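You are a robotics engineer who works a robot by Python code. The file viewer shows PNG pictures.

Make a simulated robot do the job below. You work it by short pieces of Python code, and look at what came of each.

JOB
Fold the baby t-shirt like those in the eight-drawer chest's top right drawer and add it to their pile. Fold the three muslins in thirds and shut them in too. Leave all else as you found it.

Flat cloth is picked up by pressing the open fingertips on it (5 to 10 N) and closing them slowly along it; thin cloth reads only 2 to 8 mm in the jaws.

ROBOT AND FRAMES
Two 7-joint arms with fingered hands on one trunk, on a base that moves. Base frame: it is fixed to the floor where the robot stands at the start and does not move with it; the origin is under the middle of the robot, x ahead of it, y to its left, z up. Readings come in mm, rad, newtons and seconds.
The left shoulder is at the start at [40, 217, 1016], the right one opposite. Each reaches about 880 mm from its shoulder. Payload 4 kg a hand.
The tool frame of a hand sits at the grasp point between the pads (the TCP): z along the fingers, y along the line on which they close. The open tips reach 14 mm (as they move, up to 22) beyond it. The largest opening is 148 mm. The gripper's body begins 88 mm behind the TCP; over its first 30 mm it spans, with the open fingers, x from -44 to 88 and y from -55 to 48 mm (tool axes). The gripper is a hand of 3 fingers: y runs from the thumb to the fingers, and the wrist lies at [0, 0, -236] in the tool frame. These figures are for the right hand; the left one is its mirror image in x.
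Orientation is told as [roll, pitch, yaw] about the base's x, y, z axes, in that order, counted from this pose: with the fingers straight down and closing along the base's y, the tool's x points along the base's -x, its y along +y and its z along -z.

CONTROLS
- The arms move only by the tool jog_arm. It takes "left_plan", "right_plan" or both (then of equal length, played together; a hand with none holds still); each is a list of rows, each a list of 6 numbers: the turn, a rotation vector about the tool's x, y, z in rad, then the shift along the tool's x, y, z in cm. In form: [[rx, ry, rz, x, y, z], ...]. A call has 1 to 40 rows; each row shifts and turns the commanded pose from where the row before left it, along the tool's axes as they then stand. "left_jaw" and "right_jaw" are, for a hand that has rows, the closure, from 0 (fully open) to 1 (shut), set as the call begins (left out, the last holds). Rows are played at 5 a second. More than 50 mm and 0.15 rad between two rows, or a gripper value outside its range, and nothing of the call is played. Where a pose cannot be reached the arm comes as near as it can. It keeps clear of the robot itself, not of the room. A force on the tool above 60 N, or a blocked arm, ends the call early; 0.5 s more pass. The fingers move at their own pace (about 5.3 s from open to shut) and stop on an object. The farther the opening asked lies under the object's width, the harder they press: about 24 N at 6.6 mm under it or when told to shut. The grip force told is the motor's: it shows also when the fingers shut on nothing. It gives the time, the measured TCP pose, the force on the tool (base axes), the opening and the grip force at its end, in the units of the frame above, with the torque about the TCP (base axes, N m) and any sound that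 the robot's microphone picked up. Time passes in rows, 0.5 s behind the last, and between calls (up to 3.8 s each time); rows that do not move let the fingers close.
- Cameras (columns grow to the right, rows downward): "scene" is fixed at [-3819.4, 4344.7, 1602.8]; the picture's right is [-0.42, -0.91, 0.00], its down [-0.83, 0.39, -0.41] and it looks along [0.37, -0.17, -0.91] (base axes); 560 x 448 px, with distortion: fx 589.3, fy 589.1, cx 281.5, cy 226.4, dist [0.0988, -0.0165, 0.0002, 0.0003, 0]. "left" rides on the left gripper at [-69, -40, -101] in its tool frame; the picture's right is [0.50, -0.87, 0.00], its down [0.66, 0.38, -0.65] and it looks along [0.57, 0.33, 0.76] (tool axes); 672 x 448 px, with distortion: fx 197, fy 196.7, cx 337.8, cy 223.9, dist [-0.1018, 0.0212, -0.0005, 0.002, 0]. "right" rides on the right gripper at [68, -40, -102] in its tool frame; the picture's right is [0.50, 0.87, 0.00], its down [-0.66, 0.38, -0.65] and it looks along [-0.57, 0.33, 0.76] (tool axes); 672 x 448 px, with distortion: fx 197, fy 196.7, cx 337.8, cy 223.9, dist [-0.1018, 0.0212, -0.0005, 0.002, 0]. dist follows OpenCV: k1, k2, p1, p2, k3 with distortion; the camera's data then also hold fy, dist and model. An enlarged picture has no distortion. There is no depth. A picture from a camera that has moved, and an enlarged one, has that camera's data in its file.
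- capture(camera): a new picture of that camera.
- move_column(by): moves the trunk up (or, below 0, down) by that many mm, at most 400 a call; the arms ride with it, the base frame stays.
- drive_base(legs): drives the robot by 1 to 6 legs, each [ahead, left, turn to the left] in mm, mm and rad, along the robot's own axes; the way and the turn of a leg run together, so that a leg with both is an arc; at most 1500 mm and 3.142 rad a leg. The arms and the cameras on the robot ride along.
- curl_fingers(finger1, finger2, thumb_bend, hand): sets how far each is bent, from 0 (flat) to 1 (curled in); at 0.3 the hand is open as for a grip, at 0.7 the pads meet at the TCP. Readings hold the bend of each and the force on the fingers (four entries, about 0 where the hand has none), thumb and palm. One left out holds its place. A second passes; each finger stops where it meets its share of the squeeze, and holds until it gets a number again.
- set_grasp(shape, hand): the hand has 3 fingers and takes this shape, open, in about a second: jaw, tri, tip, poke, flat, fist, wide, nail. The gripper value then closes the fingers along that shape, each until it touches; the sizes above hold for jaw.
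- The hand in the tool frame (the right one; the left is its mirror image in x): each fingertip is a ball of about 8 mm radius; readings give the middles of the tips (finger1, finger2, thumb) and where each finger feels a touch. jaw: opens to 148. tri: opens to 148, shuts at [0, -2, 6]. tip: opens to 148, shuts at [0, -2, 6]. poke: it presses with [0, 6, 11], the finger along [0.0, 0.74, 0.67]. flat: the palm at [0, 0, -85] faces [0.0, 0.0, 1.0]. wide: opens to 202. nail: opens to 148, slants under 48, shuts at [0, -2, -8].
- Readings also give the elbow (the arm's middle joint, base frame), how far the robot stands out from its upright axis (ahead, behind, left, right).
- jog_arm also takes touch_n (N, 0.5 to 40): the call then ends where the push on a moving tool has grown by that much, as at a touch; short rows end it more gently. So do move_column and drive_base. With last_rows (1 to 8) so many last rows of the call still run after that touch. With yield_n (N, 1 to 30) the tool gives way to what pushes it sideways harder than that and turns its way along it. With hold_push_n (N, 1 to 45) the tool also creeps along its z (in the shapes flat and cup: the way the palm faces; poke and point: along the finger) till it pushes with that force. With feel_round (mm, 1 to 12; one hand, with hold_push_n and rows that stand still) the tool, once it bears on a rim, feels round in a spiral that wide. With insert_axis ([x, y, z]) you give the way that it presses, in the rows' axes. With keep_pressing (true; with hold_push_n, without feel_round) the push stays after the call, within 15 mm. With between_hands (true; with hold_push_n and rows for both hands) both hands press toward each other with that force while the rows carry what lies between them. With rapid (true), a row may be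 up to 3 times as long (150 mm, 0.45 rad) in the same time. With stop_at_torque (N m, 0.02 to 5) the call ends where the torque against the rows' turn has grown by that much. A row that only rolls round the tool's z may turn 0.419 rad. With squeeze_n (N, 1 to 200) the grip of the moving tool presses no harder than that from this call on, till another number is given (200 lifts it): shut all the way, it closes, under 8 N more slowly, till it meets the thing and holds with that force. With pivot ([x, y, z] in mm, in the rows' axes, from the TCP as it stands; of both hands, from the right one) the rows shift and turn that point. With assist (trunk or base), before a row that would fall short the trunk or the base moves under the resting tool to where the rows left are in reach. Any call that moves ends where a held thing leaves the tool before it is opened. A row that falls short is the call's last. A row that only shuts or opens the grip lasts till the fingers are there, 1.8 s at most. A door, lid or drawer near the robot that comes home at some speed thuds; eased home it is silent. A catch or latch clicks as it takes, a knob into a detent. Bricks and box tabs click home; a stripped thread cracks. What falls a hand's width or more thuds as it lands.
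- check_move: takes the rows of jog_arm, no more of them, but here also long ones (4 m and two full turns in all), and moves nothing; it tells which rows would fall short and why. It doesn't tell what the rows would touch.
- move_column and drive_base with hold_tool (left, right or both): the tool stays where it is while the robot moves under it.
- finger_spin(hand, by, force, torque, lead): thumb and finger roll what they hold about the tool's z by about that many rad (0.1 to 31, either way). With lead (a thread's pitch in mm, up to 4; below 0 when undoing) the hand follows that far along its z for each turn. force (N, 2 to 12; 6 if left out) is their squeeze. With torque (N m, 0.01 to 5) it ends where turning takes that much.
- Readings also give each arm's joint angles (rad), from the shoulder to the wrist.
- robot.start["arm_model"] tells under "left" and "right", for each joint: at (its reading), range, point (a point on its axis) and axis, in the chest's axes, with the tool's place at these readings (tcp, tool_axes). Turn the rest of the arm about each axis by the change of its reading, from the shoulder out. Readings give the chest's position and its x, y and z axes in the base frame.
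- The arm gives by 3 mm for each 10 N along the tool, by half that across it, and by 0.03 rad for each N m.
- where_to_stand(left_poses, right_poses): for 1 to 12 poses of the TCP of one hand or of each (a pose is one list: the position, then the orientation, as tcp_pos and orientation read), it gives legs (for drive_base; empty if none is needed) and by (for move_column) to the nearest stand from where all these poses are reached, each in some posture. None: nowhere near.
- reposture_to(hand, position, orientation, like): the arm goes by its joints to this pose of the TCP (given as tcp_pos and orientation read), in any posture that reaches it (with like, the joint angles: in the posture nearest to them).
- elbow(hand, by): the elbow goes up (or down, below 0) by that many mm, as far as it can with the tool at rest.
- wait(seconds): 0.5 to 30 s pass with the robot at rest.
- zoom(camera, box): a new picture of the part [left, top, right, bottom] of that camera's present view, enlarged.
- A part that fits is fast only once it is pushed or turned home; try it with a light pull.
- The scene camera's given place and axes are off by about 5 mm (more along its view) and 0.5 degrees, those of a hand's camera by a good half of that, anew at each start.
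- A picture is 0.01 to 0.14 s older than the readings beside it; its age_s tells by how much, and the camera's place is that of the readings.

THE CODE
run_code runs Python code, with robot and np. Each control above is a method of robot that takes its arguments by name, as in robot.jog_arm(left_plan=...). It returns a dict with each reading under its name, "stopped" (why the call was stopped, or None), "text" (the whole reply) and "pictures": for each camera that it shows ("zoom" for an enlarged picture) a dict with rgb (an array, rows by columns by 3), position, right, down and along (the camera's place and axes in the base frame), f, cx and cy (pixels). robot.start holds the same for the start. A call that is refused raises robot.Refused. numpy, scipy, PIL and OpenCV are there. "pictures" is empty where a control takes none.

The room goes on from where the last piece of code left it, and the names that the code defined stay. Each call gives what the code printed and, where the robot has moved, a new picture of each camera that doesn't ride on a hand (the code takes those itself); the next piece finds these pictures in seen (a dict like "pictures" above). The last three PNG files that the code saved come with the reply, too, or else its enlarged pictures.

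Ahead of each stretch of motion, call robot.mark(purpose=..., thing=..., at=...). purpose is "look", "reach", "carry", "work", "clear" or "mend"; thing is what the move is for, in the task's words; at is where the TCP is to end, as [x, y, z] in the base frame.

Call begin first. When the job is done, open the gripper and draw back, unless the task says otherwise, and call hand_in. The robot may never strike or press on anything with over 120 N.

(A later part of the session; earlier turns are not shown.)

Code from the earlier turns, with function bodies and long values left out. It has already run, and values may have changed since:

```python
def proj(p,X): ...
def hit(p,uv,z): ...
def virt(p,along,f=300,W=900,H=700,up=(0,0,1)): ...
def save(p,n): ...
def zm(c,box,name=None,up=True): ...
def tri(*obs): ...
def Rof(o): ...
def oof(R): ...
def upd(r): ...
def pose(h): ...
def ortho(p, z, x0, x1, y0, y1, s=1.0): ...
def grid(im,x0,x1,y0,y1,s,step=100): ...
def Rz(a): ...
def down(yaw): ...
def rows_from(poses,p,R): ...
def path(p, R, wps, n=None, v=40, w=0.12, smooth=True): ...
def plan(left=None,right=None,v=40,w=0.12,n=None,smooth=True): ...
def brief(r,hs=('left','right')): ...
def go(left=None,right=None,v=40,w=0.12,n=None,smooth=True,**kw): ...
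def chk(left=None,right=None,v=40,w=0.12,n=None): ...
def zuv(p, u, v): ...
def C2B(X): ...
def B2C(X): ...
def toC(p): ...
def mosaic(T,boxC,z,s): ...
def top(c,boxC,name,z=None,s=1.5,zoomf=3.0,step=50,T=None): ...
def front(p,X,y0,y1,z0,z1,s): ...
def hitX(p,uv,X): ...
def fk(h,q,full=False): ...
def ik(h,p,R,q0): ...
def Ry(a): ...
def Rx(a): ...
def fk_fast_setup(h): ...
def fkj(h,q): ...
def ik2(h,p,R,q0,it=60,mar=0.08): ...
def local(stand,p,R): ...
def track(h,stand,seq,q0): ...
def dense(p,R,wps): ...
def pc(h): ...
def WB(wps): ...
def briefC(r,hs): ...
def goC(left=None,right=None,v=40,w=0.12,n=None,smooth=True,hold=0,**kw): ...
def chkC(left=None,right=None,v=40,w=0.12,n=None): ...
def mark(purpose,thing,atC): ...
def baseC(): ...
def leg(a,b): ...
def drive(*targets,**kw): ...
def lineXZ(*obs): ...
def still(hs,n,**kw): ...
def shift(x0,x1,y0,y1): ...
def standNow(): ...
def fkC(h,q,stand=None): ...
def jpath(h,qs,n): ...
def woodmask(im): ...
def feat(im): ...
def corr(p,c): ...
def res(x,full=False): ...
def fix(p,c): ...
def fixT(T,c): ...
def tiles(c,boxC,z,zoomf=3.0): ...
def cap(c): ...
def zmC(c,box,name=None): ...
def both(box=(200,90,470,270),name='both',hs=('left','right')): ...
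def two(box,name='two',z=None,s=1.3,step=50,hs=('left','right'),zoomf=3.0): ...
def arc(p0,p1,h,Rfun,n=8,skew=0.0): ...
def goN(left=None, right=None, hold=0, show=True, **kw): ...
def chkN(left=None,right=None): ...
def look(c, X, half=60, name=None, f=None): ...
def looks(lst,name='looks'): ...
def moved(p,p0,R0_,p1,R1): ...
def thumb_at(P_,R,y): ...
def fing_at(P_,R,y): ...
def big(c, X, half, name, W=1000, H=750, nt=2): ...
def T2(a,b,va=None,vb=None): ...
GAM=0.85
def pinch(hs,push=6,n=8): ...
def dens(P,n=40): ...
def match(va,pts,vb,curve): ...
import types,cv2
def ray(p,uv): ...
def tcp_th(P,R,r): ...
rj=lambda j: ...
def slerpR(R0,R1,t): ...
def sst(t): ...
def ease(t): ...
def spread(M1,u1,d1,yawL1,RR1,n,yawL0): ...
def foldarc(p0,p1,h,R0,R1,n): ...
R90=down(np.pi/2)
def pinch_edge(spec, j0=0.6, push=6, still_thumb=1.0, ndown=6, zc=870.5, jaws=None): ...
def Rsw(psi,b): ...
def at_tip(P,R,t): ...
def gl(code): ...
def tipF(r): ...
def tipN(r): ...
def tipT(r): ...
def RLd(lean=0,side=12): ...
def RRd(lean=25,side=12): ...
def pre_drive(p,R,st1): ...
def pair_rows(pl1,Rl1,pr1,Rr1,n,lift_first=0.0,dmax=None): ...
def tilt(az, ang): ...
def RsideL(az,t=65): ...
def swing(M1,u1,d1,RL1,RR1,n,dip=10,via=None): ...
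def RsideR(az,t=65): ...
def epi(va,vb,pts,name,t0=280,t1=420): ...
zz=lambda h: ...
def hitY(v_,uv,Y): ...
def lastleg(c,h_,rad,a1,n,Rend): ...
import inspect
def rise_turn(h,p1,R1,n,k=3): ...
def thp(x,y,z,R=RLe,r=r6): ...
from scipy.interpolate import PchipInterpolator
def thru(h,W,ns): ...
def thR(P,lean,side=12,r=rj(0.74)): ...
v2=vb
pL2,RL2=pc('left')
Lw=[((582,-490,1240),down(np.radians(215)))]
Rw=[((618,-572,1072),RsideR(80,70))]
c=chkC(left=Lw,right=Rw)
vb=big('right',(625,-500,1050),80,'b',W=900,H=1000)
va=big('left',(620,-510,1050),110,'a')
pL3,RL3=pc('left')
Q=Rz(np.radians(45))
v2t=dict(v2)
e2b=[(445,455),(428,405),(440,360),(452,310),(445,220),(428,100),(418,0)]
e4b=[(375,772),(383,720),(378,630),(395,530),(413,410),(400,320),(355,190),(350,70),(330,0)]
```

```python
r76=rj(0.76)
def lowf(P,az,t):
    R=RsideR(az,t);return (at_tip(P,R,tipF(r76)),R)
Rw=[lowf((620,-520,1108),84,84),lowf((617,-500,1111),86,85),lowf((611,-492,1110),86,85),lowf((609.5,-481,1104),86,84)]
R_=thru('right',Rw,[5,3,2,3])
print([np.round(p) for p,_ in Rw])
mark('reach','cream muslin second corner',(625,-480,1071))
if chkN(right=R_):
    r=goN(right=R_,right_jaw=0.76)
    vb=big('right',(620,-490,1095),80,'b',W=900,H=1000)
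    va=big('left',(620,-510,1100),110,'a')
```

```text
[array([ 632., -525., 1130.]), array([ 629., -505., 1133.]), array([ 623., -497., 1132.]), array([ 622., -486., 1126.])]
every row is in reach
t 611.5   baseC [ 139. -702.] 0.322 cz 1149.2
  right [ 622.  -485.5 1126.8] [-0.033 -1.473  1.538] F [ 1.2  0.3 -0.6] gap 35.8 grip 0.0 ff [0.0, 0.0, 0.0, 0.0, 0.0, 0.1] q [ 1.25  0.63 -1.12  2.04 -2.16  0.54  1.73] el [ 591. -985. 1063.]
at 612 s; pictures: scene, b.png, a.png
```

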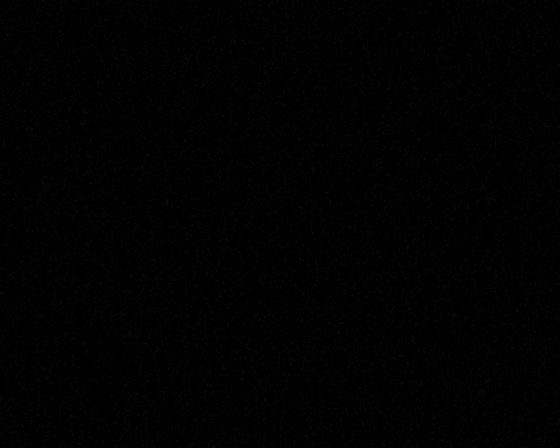

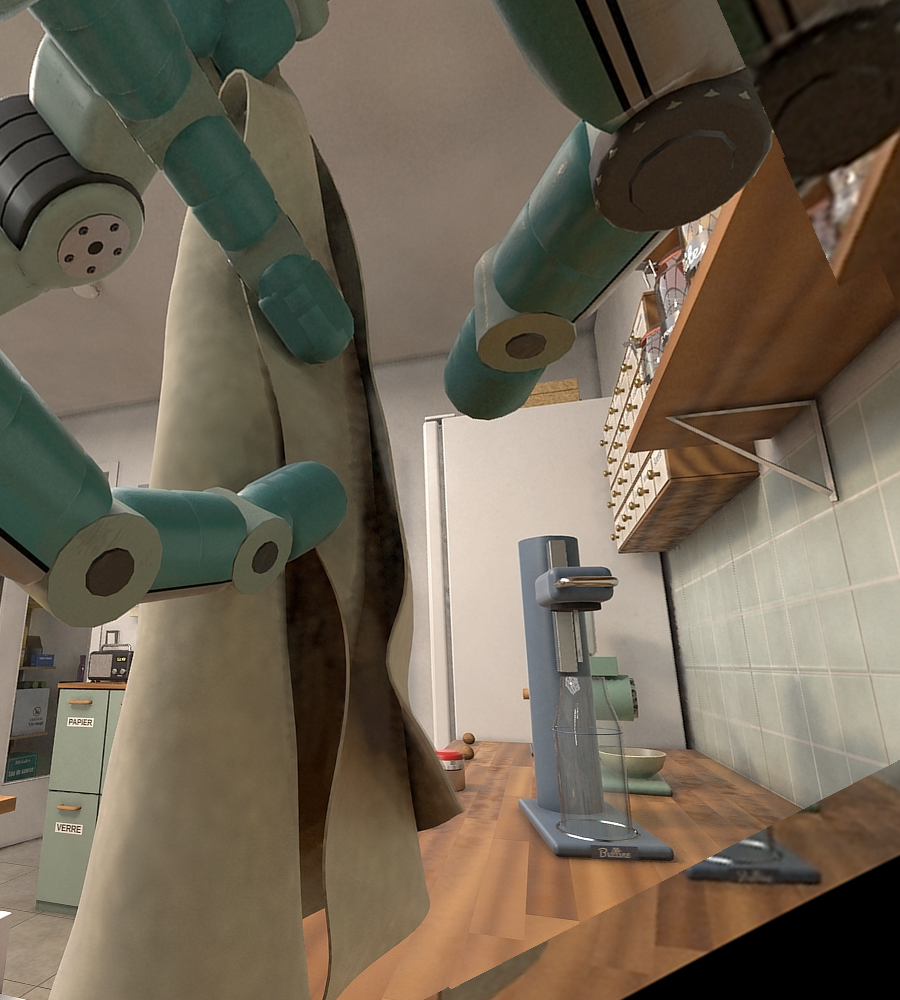

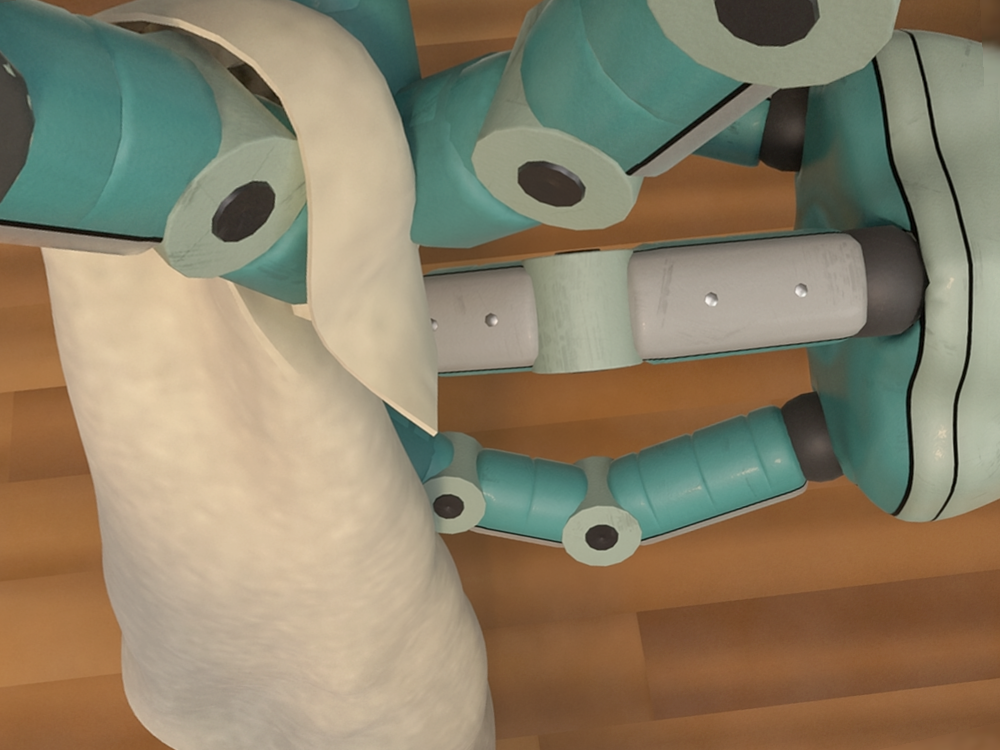

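```python
v3=big('right',(622,-485,1060),70,'c',W=900,H=1000)
Rw=[lowf((610,-479,1078),84,78),lowf((611,-478,1052),82,72)]
R_=thru('right',Rw,[4,4])
if chkN(right=R_):
    r=goN(right=R_,hold=2)
    vb=big('right',(622,-480,1060),70,'b',W=900,H=1000)
    va=big('left',(620,-490,1070),90,'a')
```

```text
every row is in reach
t 614.1   baseC [ 139. -702.] 0.322 cz 1149.0
  right [ 623.1 -478.9 1074.8] [ 0.003 -1.251  1.421] F [ 1.3  0.1 -0.7] gap 35.8 grip 0.1 ff [0.0, 0.1, 0.0, 0.0, 0.0, 0.0] q [ 1.3   0.59 -1.2   2.05 -2.35  0.79  1.83] el [ 597. -969. 1074.]
  >> left_mean force: [0.45, 0.29, -0.63]
  >> right_mean force: [1.3, 0.14, -0.6]
at 614 s; pictures: scene, c.png, b.png, a.png
```

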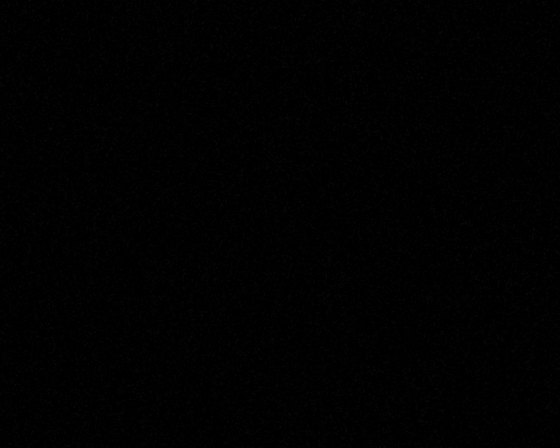

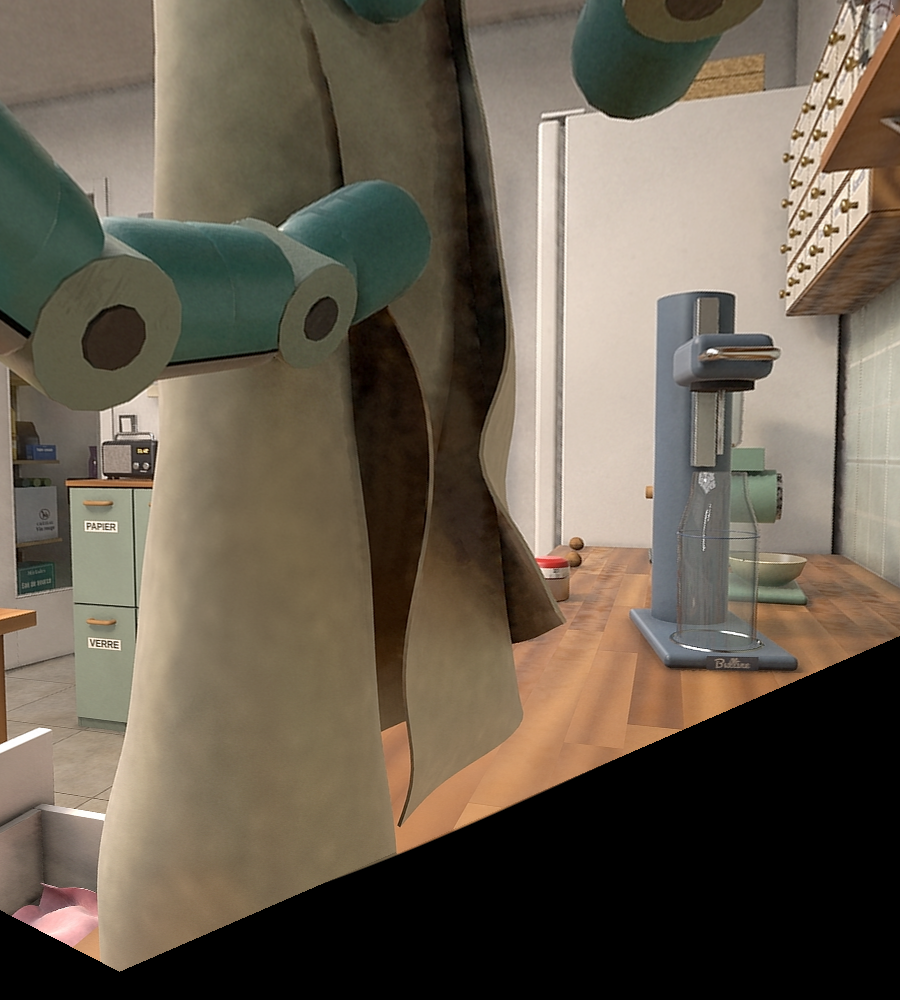

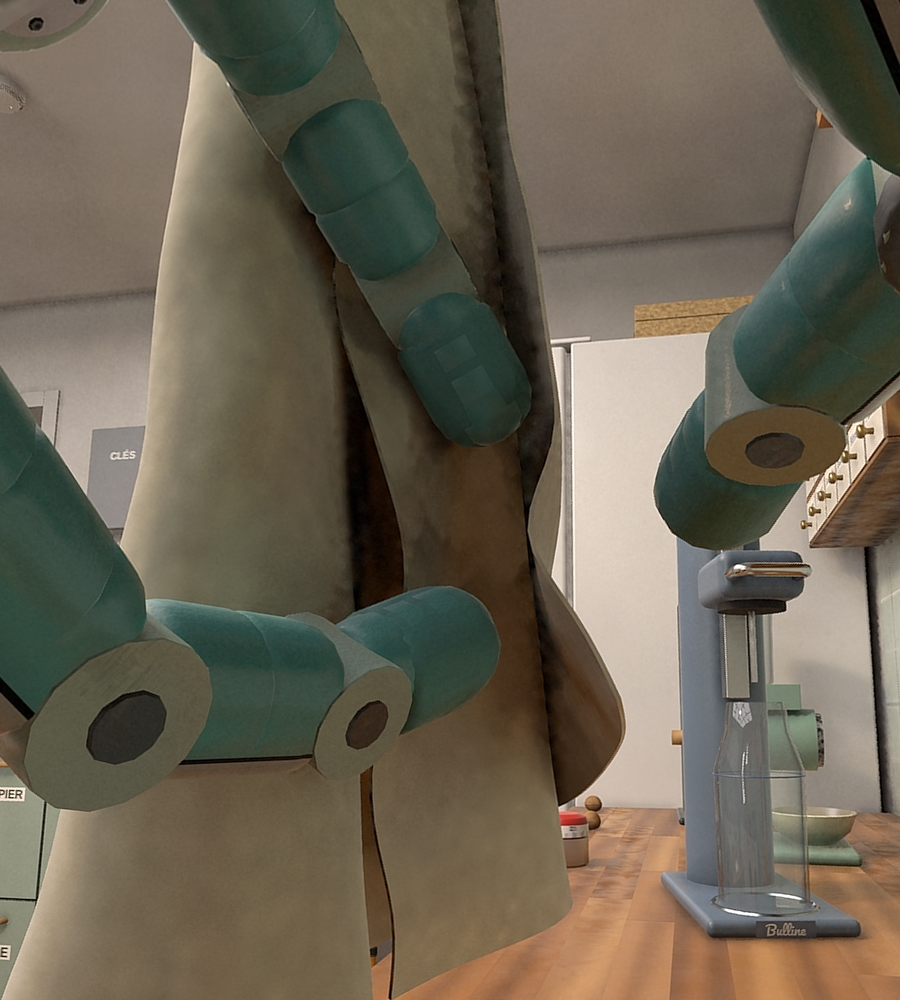

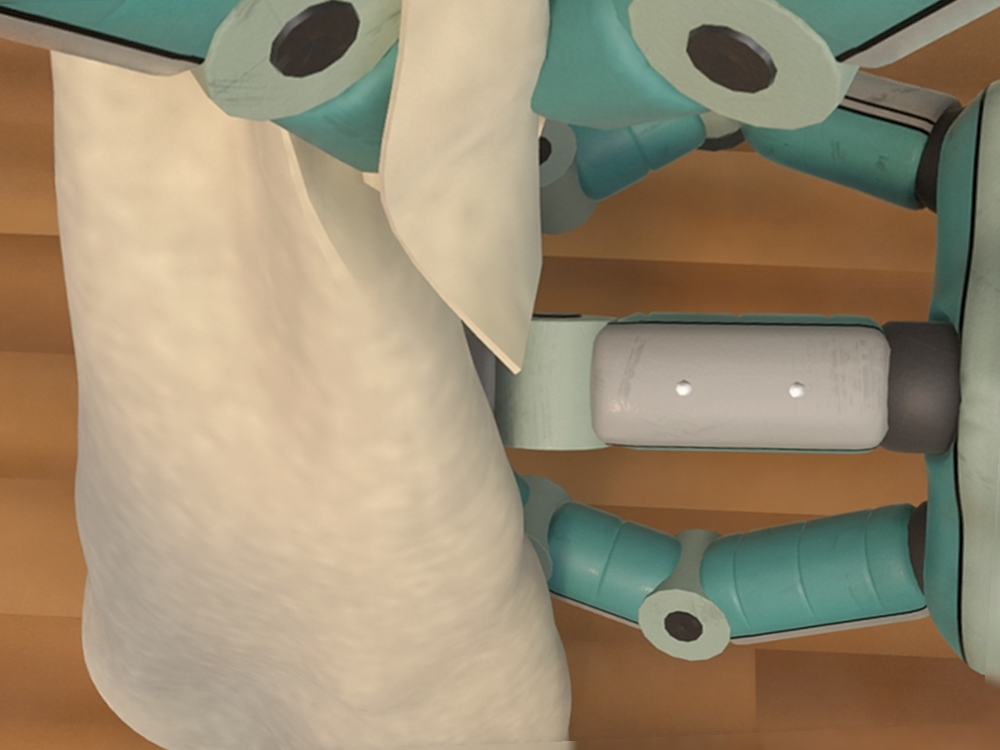

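```python
vb2=big('right',(625,-478,1066),35,'b',W=900,H=1000)
print(tri((v3,(492,497)),(vb,(537,560))),tri((v3,(482,450)),(vb,(530,525))),tri((v3,(400,826)),(vb,(392,998))),tri((v3,(523,718)),(vb,(571,908))))
print(tri((v3,(513,345)),(vb,(562,430))))
for y in (-500,-490,-480,-470): print(np.round(hitY(vb,(537,560),y)),np.round(hitY(v3,(492,497),y)))
print(vb['position'],v3['position'])
```

```text
(array([ 630.41825298, -473.1361405 , 1055.51304819]), [6.2023376361340175, 6.202337636133896]) (array([ 629.31441759, -474.66335174, 1062.2196272 ]), [7.253074544538747, 7.253074544538687]) (array([ 593.53139958, -419.65865885,  966.38248936]), [5.887892398396363, 5.887892398396521]) (array([ 635.17010978, -474.75704782, 1011.34436955]), [11.488947955466799, 11.488947955466495])
(array([ 635.06909696, -478.04927566, 1077.75985462]), [7.947855473669986, 7.947855473669852])
[ 637. -500. 1049.] [ 632. -500. 1061.]
[ 636. -490. 1050.] [ 630. -490. 1061.]
[ 635. -480. 1050.] [ 628. -480. 1060.]
[ 635. -470. 1051.] [ 625. -470. 1060.]
[ 645.10276014 -600.67782016 1039.80752411] [ 654.11514397 -594.83902491 1067.02575247]
at 614 s; pictures: b.png
```

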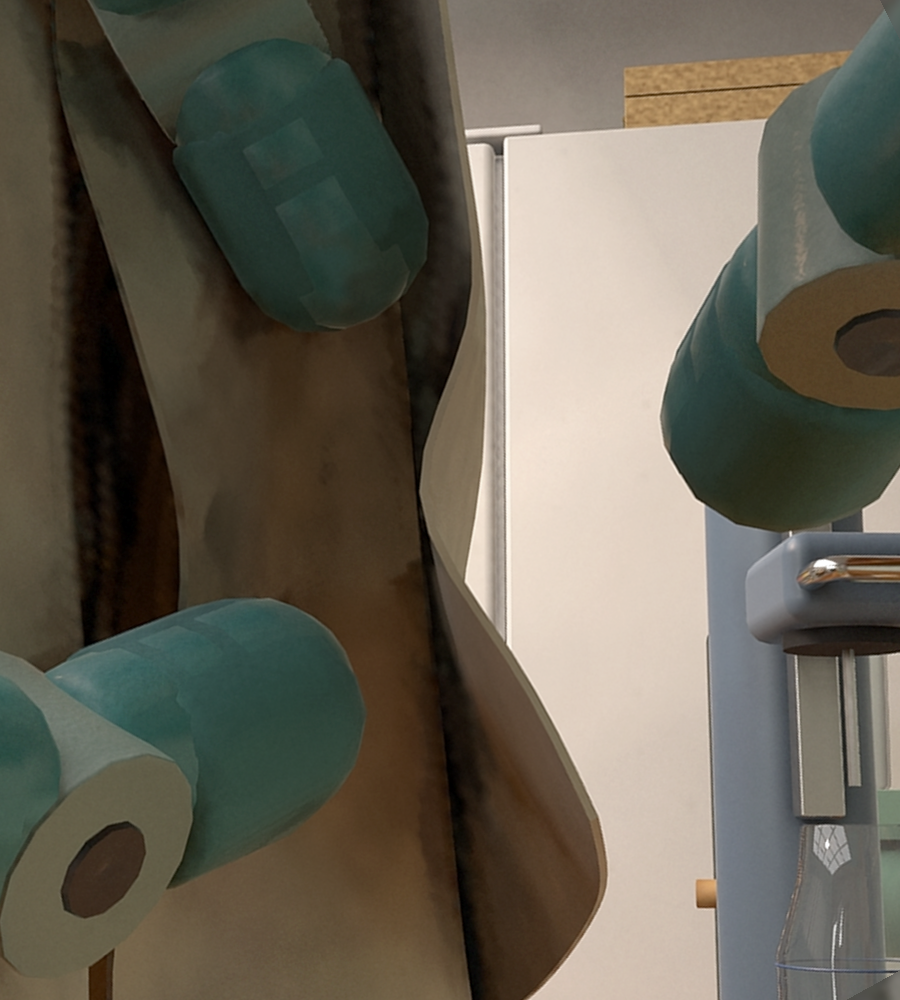

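```python
p,R=pc('right')
v4=vb2
R_=thru('right',[(p+[5,2,-1],R),(p+[8,8,-2],R)],[2,2])
r=goN(right=R_,hold=2)
v5=big('right',(633,-470,1064),35,'b',W=900,H=1000)
p,R=pc('right');tips=np.array([p+R@t(r76) for t in (tipF,tipN,tipT)]);print(np.round(tips),np.round(proj(v5,tips)))
```

```text
t 615.5   baseC [ 139. -702.] 0.322 cz 1149.0
  right [ 631.5 -471.  1072.3] [ 0.002 -1.251  1.422] F [ 1.1 -0.2 -0.7] gap 35.8 grip 0.0 ff [0.0, 0.0, 0.0, 0.1, 0.0, 0.1] q [ 1.3   0.57 -1.2   2.01 -2.33  0.78  1.8 ] el [ 598. -963. 1073.]
  >> left_mean force: [0.43, 0.3, -0.6]
  >> right_mean force: [1.12, 0.26, -0.6]
[[ 619. -470. 1050.]
 [ 621. -457. 1091.]
 [ 657. -469. 1070.]] [[269. 685.]
 [342. 242.]
 [760. 411.]]
at 616 s; pictures: scene, b.png
```

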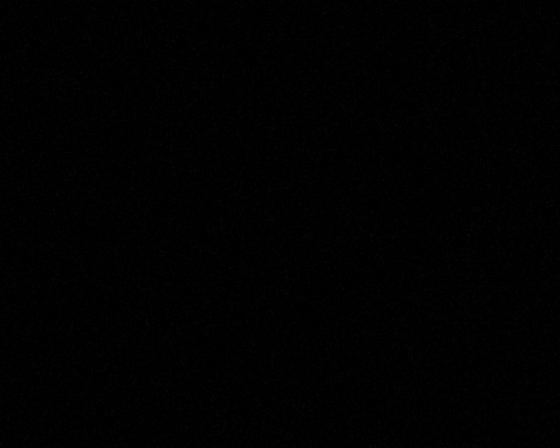

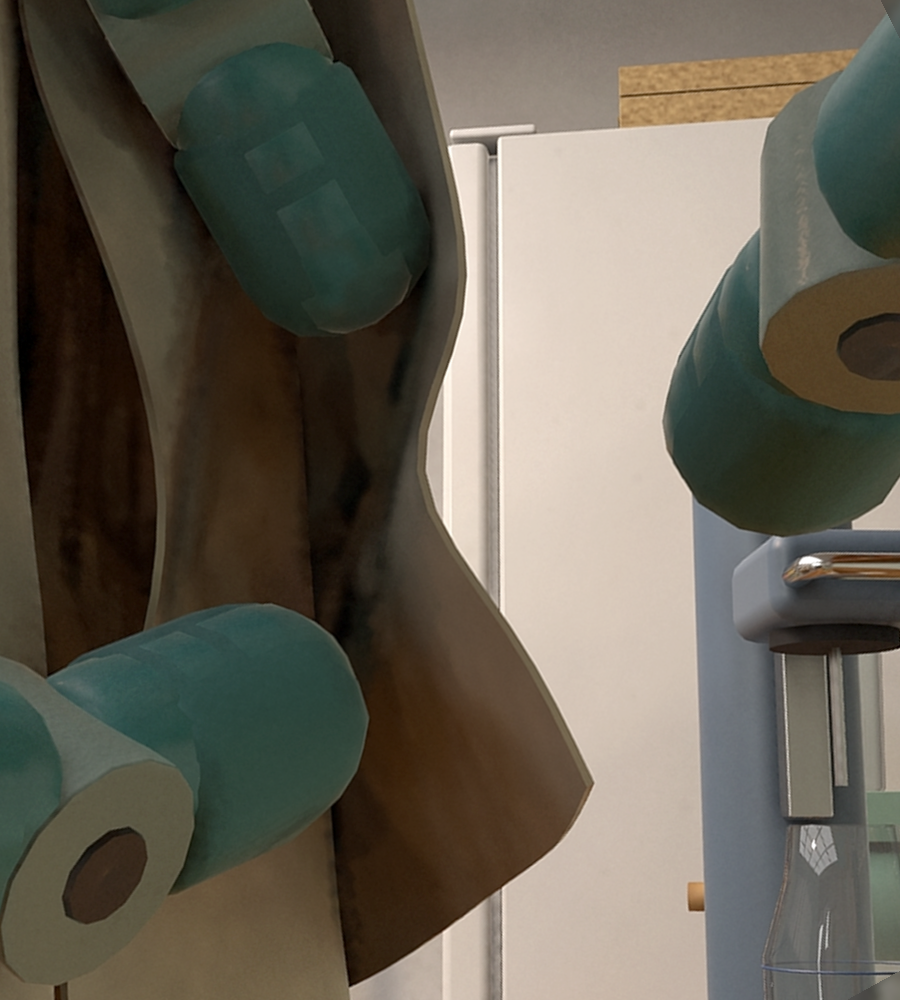

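```python
va=big('left',(630,-478,1060),60,'a')
im=(255*(va['rgb']/255.)**GAM).astype(np.uint8).copy()
for y in (-500,-490,-480,-470,-460,-450):
    for uv,col in (((428,500),(255,0,0)),((592,785),(0,0,255))):
        X=hitY(v5,uv,y);u=proj(va,X[None])[0];cv2.circle(im,(int(u[0]),int(u[1])),4,col,-1);cv2.putText(im,str(y),(int(u[0])-15,int(u[1])-8),0,0.4,col,1)
        print(np.round(X),end=' ')
    print()
save(im,'a')
```

```text
[ 637. -500. 1058.] [ 646. -500. 1041.] 
[ 635. -490. 1060.] [ 645. -490. 1041.] 
[ 633. -480. 1062.] [ 644. -480. 1042.] 
[ 631. -470. 1064.] [ 644. -470. 1042.] 
[ 629. -460. 1066.] [ 643. -460. 1042.] 
[ 628. -450. 1068.] [ 642. -450. 1043.]
at 616 s; pictures: a.png
```

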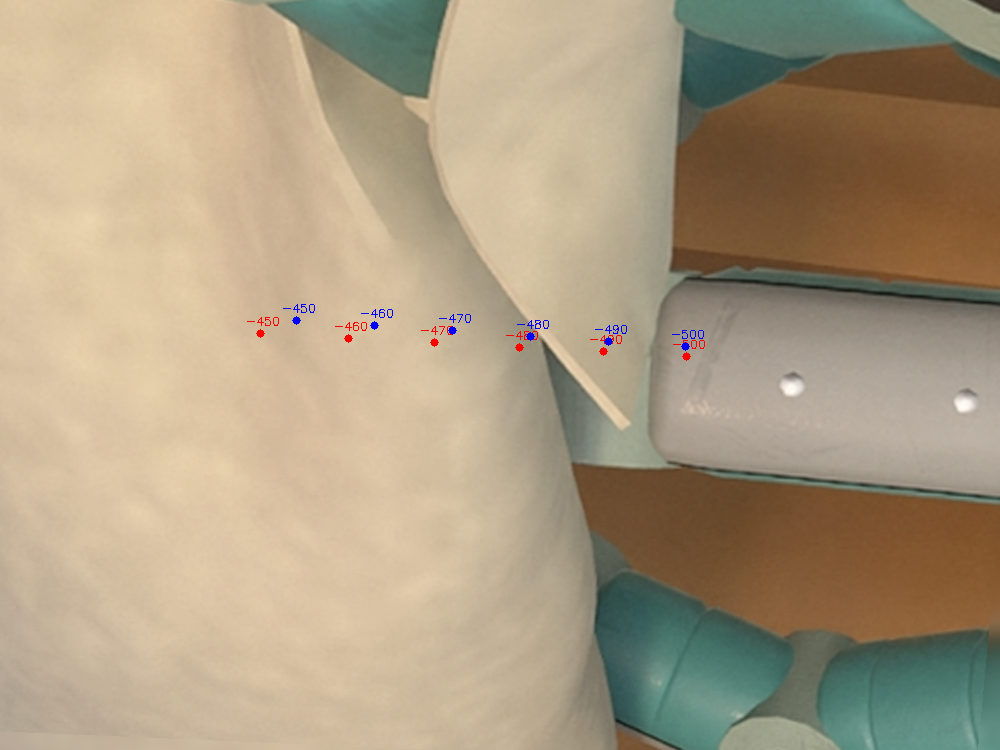

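```python
p,R=pc('right');n=8
r=goN(right=[(p+np.array([2,1,0])*ease(min(1,i/5)),R) for i in range(1,n+1)],right_jaw=1.0,squeeze_n=15)
print([l for l in r['text'].split('\n') if l.startswith('right_bend') or l.startswith('right_fingertips')])
v6=big('right',(633,-470,1064),55,'b',W=900,H=1000)
```

```text
t 619.1   baseC [ 139. -702.] 0.322 cz 1149.0
  right [ 632.6 -469.9 1072.6] [ 0.002 -1.251  1.422] F [ 0.1  0.2 -0.7] gap 0.0 grip 15.1 ff [0.0, 0.0, 0.0, 0.0, 0.1, 0.0] q [ 1.3   0.57 -1.2   2.   -2.32  0.77  1.8 ] el [ 599. -962. 1074.]
  >> left_mean force: [0.12, 0.52, -0.47]
  >> right_mean force: [-0.18, 0.5, -0.74]
['right_bend: [0.68, 0.71, 0.7]', 'right_fingertips: [[6.7, 2.5, 9.2], [-2.7, 3.3, 6.8], [0.4, -7.2, 7.0]]']
at 620 s; pictures: scene, b.png
```

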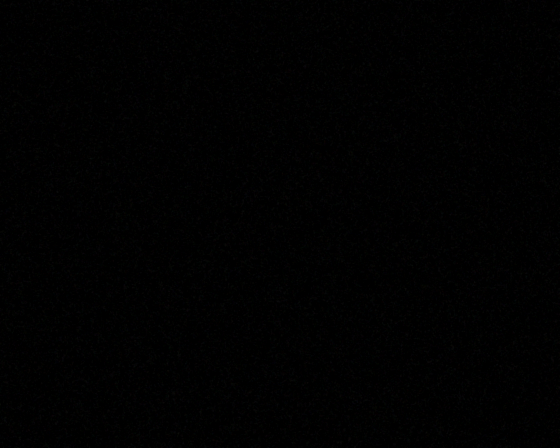

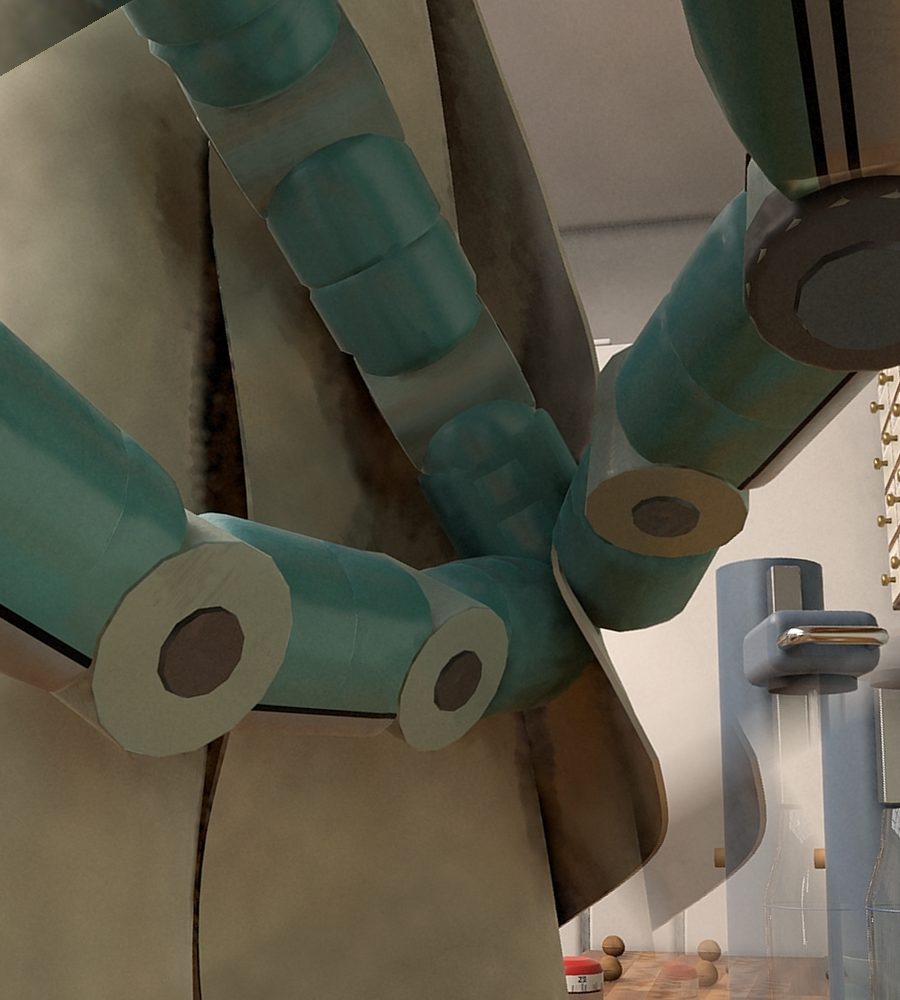

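```python
z=robot.zoom(camera='right',box=[280,165,400,245])['pictures']['zoom']['rgb']
save((255*(z/255.)**0.6).astype(np.uint8),'b')
va=big('left',(630,-478,1060),90,'a')
```

```text
at 620 s; pictures: b.png, a.png
```

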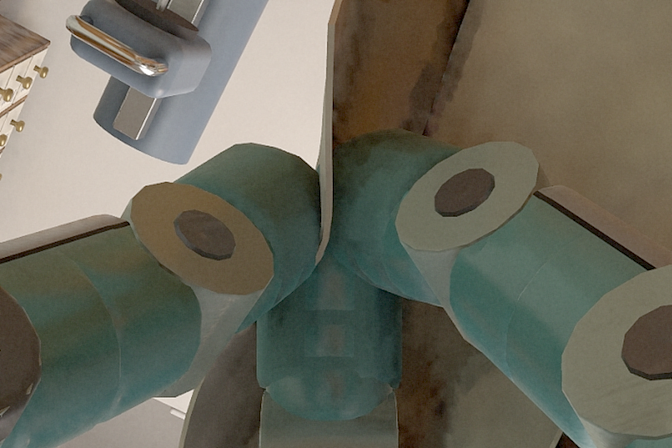

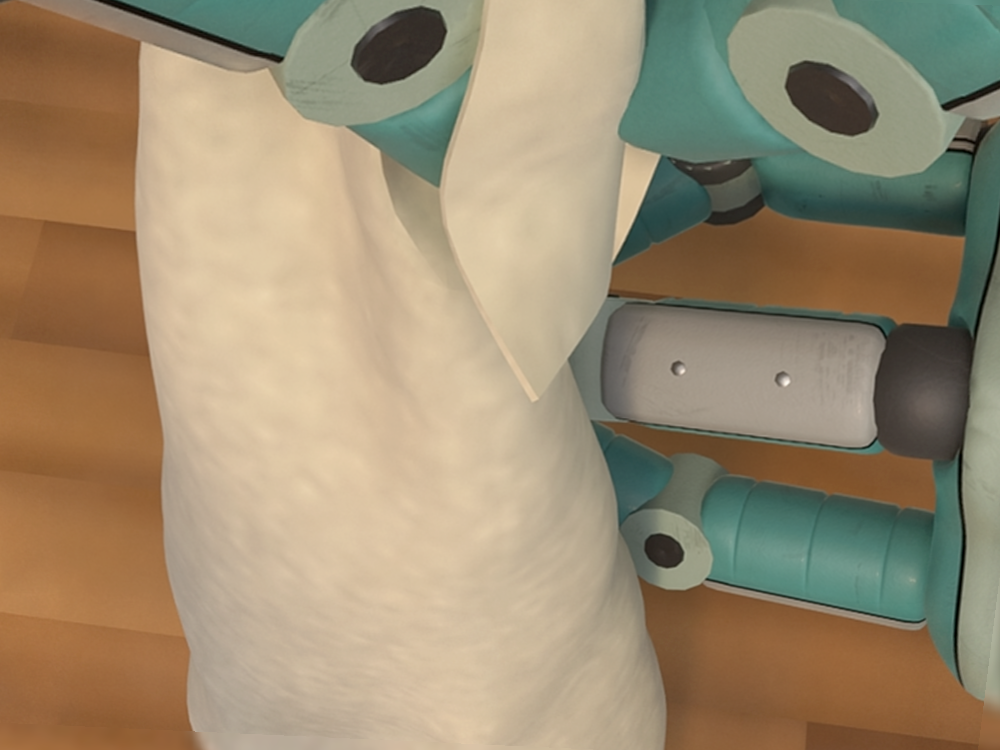

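```python
RLs=tilt(90,15)@down(np.pi/2)
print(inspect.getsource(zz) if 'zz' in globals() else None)
L_,R_=swing((520,-565,1195),(0,1,0),238,RLs,R90,26,dip=8)
mark('work','cream muslin',(520,-565,1200))
if chkN(left=L_,right=R_):
    r=goN(left=L_,right=R_,hold=2)
    both(box=(100,20,572,335))
```

```text
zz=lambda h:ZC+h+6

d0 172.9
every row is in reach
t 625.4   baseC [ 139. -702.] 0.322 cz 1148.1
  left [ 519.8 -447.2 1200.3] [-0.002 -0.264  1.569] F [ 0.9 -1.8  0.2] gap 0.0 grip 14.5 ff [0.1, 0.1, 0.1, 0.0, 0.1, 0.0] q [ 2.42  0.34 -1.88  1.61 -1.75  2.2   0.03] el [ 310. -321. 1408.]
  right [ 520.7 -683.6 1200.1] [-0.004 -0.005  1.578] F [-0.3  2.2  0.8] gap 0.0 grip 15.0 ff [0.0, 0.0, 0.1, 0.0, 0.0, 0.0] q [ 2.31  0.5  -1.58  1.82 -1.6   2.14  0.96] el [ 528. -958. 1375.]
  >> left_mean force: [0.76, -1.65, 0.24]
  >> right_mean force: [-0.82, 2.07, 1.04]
at 626 s; pictures: scene, both.png
```

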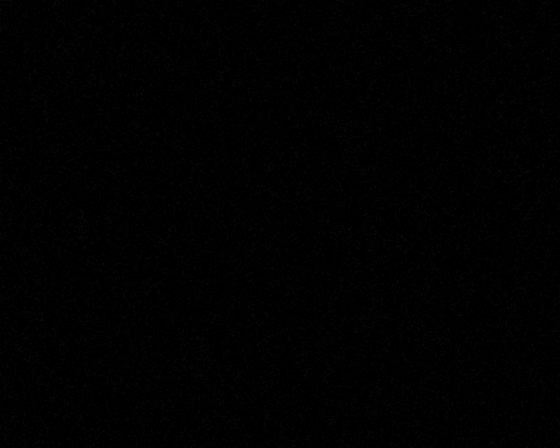

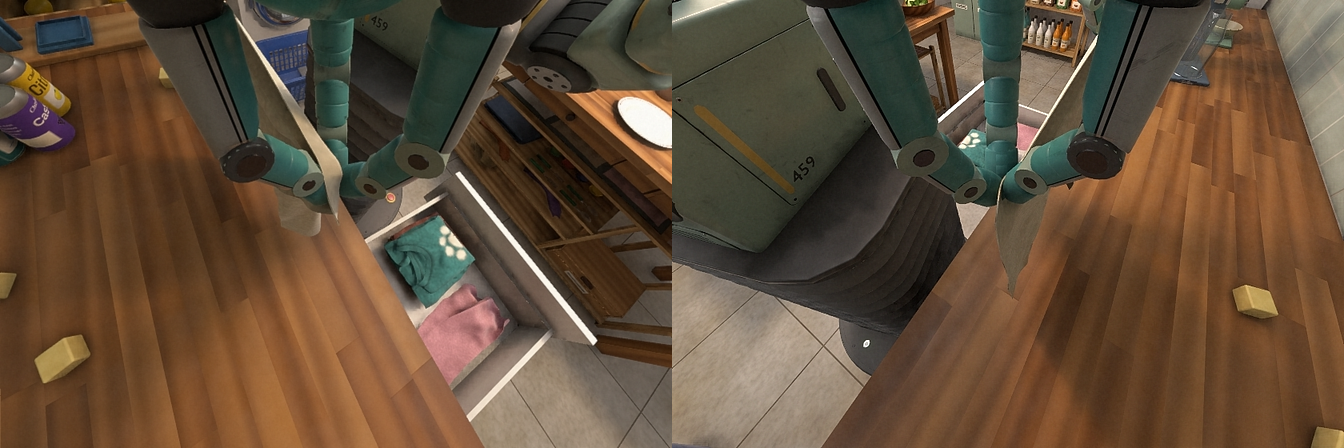

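```python
va=big('left',(520,-530,1060),260,'a')
vb=big('right',(520,-610,1060),260,'b')
```

```text
at 627 s; pictures: a.png, b.png
```

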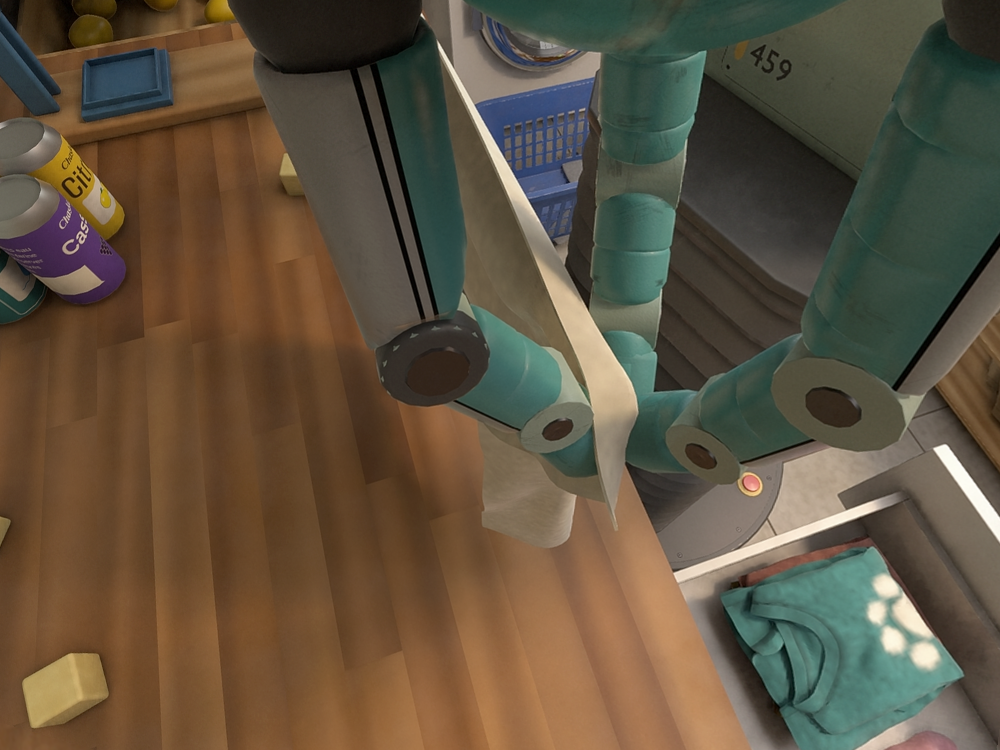

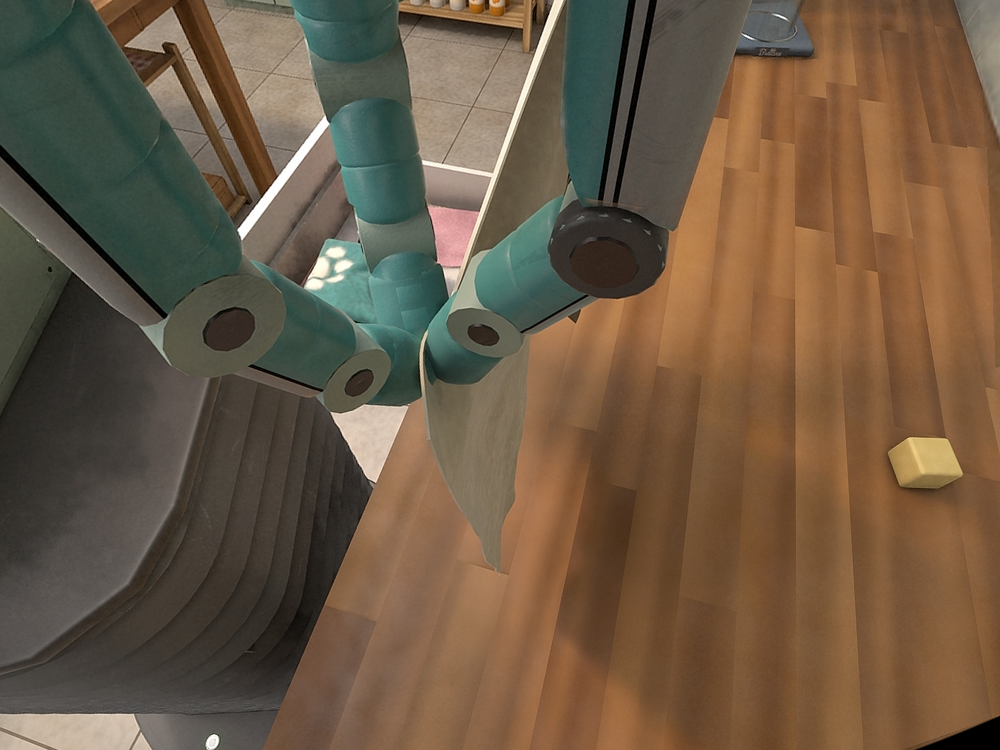

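```python
print(tri((va,(482,525)),(vb,(577,322))))
for z in (960,945,930,915): print(z,np.round(hit(vb,(497,571),z)),np.round(hit(va,(482,525),z)),np.round(hit(va,(550,547),z)),np.round(hit(vb,(577,322),z)))
for x in (515,520,525): 
    d=ray(va,(616,528));print(np.round(va['position']+d*(x-va['position'][0])/d[0]),end=' ')
    d=ray(va,(550,240));print(np.round(va['position']+d*(x-va['position'][0])/d[0]))
```

```text
(array([ 547.92521288, -481.71782097,  953.70150444]), [0.1533444023780891, 0.15334440237841754])
960 [ 539. -684.  960.] [ 548. -480.  960.] [ 512. -454.  960.] [ 548. -487.  960.]
945 [ 538. -681.  945.] [ 548. -484.  945.] [ 510. -456.  945.] [ 547. -475.  945.]
930 [ 537. -678.  930.] [ 547. -487.  930.] [ 508. -458.  930.] [ 547. -463.  930.]
915 [ 536. -675.  915.] [ 547. -490.  915.] [ 506. -460.  915.] [ 546. -451.  915.]
[ 515. -429. 1140.] [ 515. -500. 1196.]
[ 520. -426. 1160.] [ 520. -490. 1209.]
[ 525. -424. 1179.] [ 525. -480. 1222.]
at 627 s; pictures: none, as the robot has not moved
```

```python
def hold2(PL,PR,RL_,RR_): return (np.array(PL,float)-RL_[:,2]*6,RL_),(np.array(PR,float)-RR_[:,2]*6,RR_)
for ll,lr in [(45,20),(45,28),(40,15),(40,22),(50,30)]:
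    a_,b_=hold2((490,-447,1150),(490,-683,1162),tilt(90,ll)@R90,tilt(90,lr)@R90)
    print(ll,lr,chkC(left=[a_],right=[b_])['text'][:160].replace('\n',' | '))
```

```text
every row is in reach
45 20 every row is in reach | left fingertips at the last pose, as now bent (base frame): [[587.0, -294.0, 1152.0], [593.0, -299.0, 1145.0], [601.0, -291.0, 1149.0]] | ri
every row is in reach
45 28 every row is in reach | left fingertips at the last pose, as now bent (base frame): [[587.0, -294.0, 1152.0], [593.0, -299.0, 1145.0], [601.0, -291.0, 1149.0]] | ri
every row is in reach
40 15 every row is in reach | left fingertips at the last pose, as now bent (base frame): [[587.0, -294.0, 1152.0], [593.0, -300.0, 1145.0], [601.0, -291.0, 1149.0]] | ri
every row is in reach
40 22 every row is in reach | left fingertips at the last pose, as now bent (base frame): [[587.0, -294.0, 1152.0], [593.0, -300.0, 1145.0], [601.0, -291.0, 1149.0]] | ri
every row is in reach
50 30 every row is in reach | left fingertips at the last pose, as now bent (base frame): [[587.0, -294.0, 1152.0], [592.0, -299.0, 1144.0], [601.0, -291.0, 1149.0]] | ri
at 627 s; pictures: scene
```

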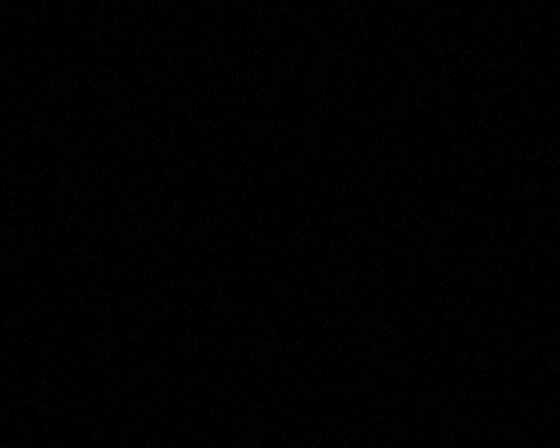

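```python
RLs=tilt(90,45)@R90;RRs=tilt(90,18)@R90
def both_rows(WL,WR,ns):
    # waypoints are pinch points
    out=[]
    for h,W in (('left',WL),('right',WR)):
        p0,Ra=pc(h);P=np.array([p0+Ra[:,2]*6]+[np.array(p,float) for p,_ in W]);Rs=[Ra]+[R for _,R in W]
        ts=np.concatenate([[0],np.cumsum(ns)]);tt=np.concatenate([[-1],ts,[ts[-1]+1]]);f=PchipInterpolator(tt,np.vstack([P[:1],P,P[-1:]]));o=[]
        for i in range(1,int(ts[-1])+1):
            k=min(np.searchsorted(ts,i),len(ts)-1);s=(i-ts[k-1])/(ts[k]-ts[k-1])
            Rq=slerpR(Rs[k-1],Rs[k],ease(s) if len(ns)==1 else s);o.append((f(i)-Rq[:,2]*6,Rq))
        out.append(o)
    return out
L_,R_=both_rows([((485,-447,1128),RLs)],[((485,-683,1140),RRs)],[9])
mark('work','cream muslin',(485,-565,1140))
if chkN(left=L_,right=R_):
    r=goN(left=L_,right=R_,hold=2)
```

```text
every row is in reach
t 629.5   baseC [ 139. -702.] 0.322 cz 1149.6
  left [ 485.5 -451.6 1132.7] [ 0.    -0.784  1.571] F [ 0.2 -0.1  1.4] gap 0.0 grip 15.0 ff [0.1, 0.0, 0.1, 0.1, 0.0, 0.0] q [ 2.4   0.09 -2.01  1.93 -1.95  2.27  0.35] el [ 350. -398. 1413.]
  right [ 484.8 -685.8 1146.1] [ 0.007 -0.311  1.565] F [0.2 0.6 0.4] gap 0.0 grip 15.0 ff [0.0, 0.1, 0.1, 0.0, 0.0, 0.0] q [ 2.09  0.7  -1.35  2.21 -1.56  1.76  1.39] el [  555. -1019.  1304.]
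  >> left_mean force: [-0.18, 0.26, 1.59]
  >> right_mean force: [0.21, 0.5, 0.29]
at 630 s; pictures: scene
```

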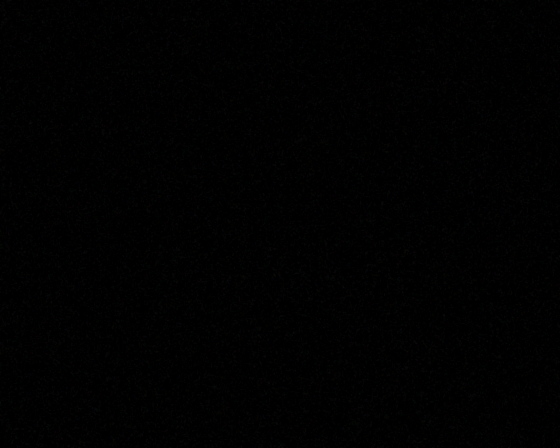

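```python
va=big('left',(490,-500,1000),240,'a')
vb=big('right',(490,-590,1000),240,'b')
```

```text
at 630 s; pictures: a.png, b.png
```

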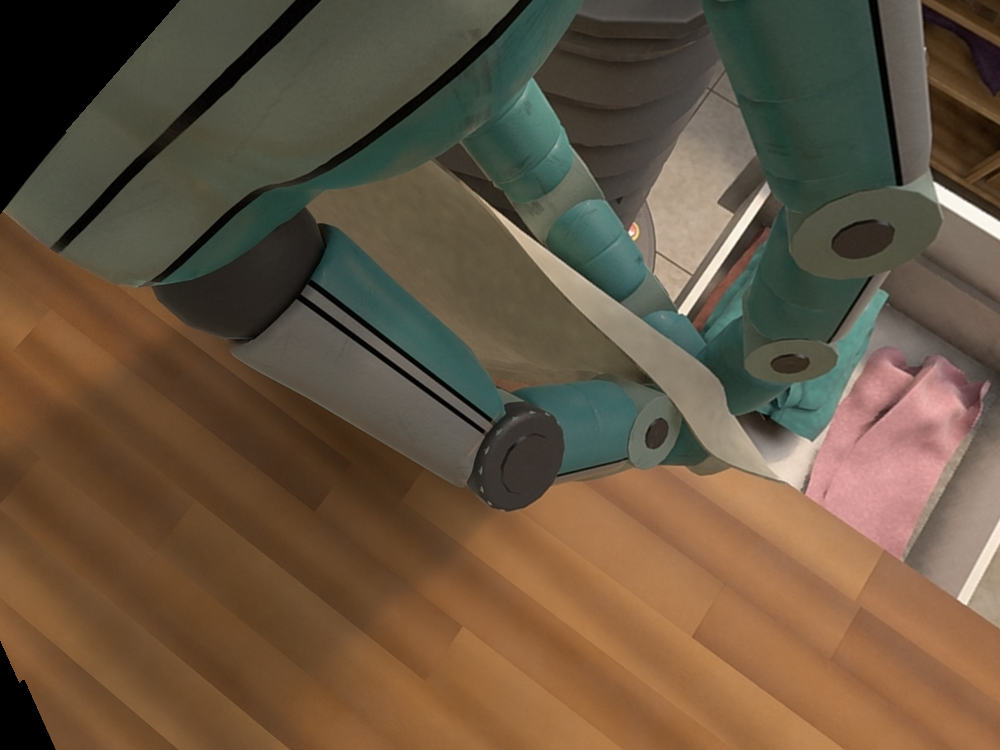

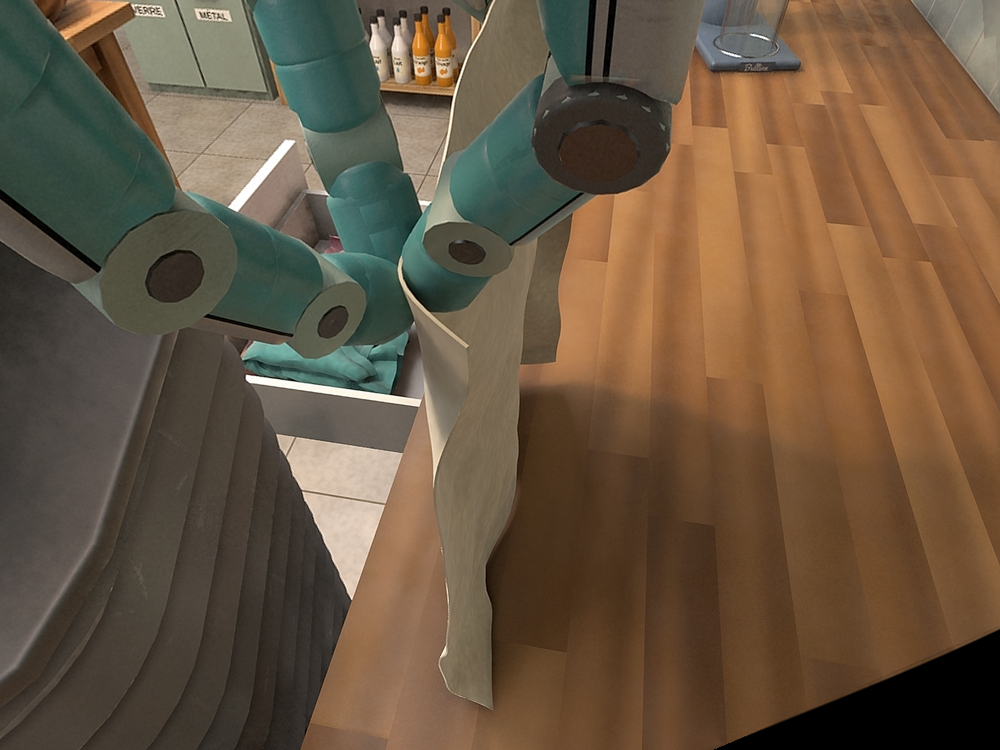

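```python
for z in (900,890,880,870): print(z,np.round(hit(vb,(556,362),z)),np.round(hit(vb,(521,364),z)),'|',np.round(hit(vb,(493,710),z)),np.round(hit(vb,(440,670),z)),np.round(hit(vb,(520,490),z)),'|',np.round(hit(va,(565,482),z)),np.round(hit(va,(615,472),z)),np.round(hit(va,(510,390),z)))
va=big('left',(500,-470,890),110,'a')
vb=big('right',(500,-520,900),110,'b')
```

```text
900 [ 511. -483.  900.] [ 487. -489.  900.] | [ 508. -710.  900.] [ 479. -698.  900.] [ 502. -591.  900.] | [ 508. -435.  900.] [ 484. -413.  900.] [ 480. -499.  900.]
890 [ 511. -473.  890.] [ 486. -480.  890.] | [ 508. -708.  890.] [ 478. -695.  890.] [ 502. -585.  890.] | [ 508. -434.  890.] [ 483. -411.  890.] [ 479. -500.  890.]
880 [ 510. -464.  880.] [ 485. -471.  880.] | [ 507. -706.  880.] [ 477. -692.  880.] [ 501. -579.  880.] | [ 507. -433.  880.] [ 482. -409.  880.] [ 477. -500.  880.]
870 [ 510. -455.  870.] [ 484. -462.  870.] | [ 507. -703.  870.] [ 475. -689.  870.] [ 500. -573.  870.] | [ 507. -432.  870.] [ 481. -407.  870.] [ 476. -501.  870.]
at 630 s; pictures: a.png, b.png
```

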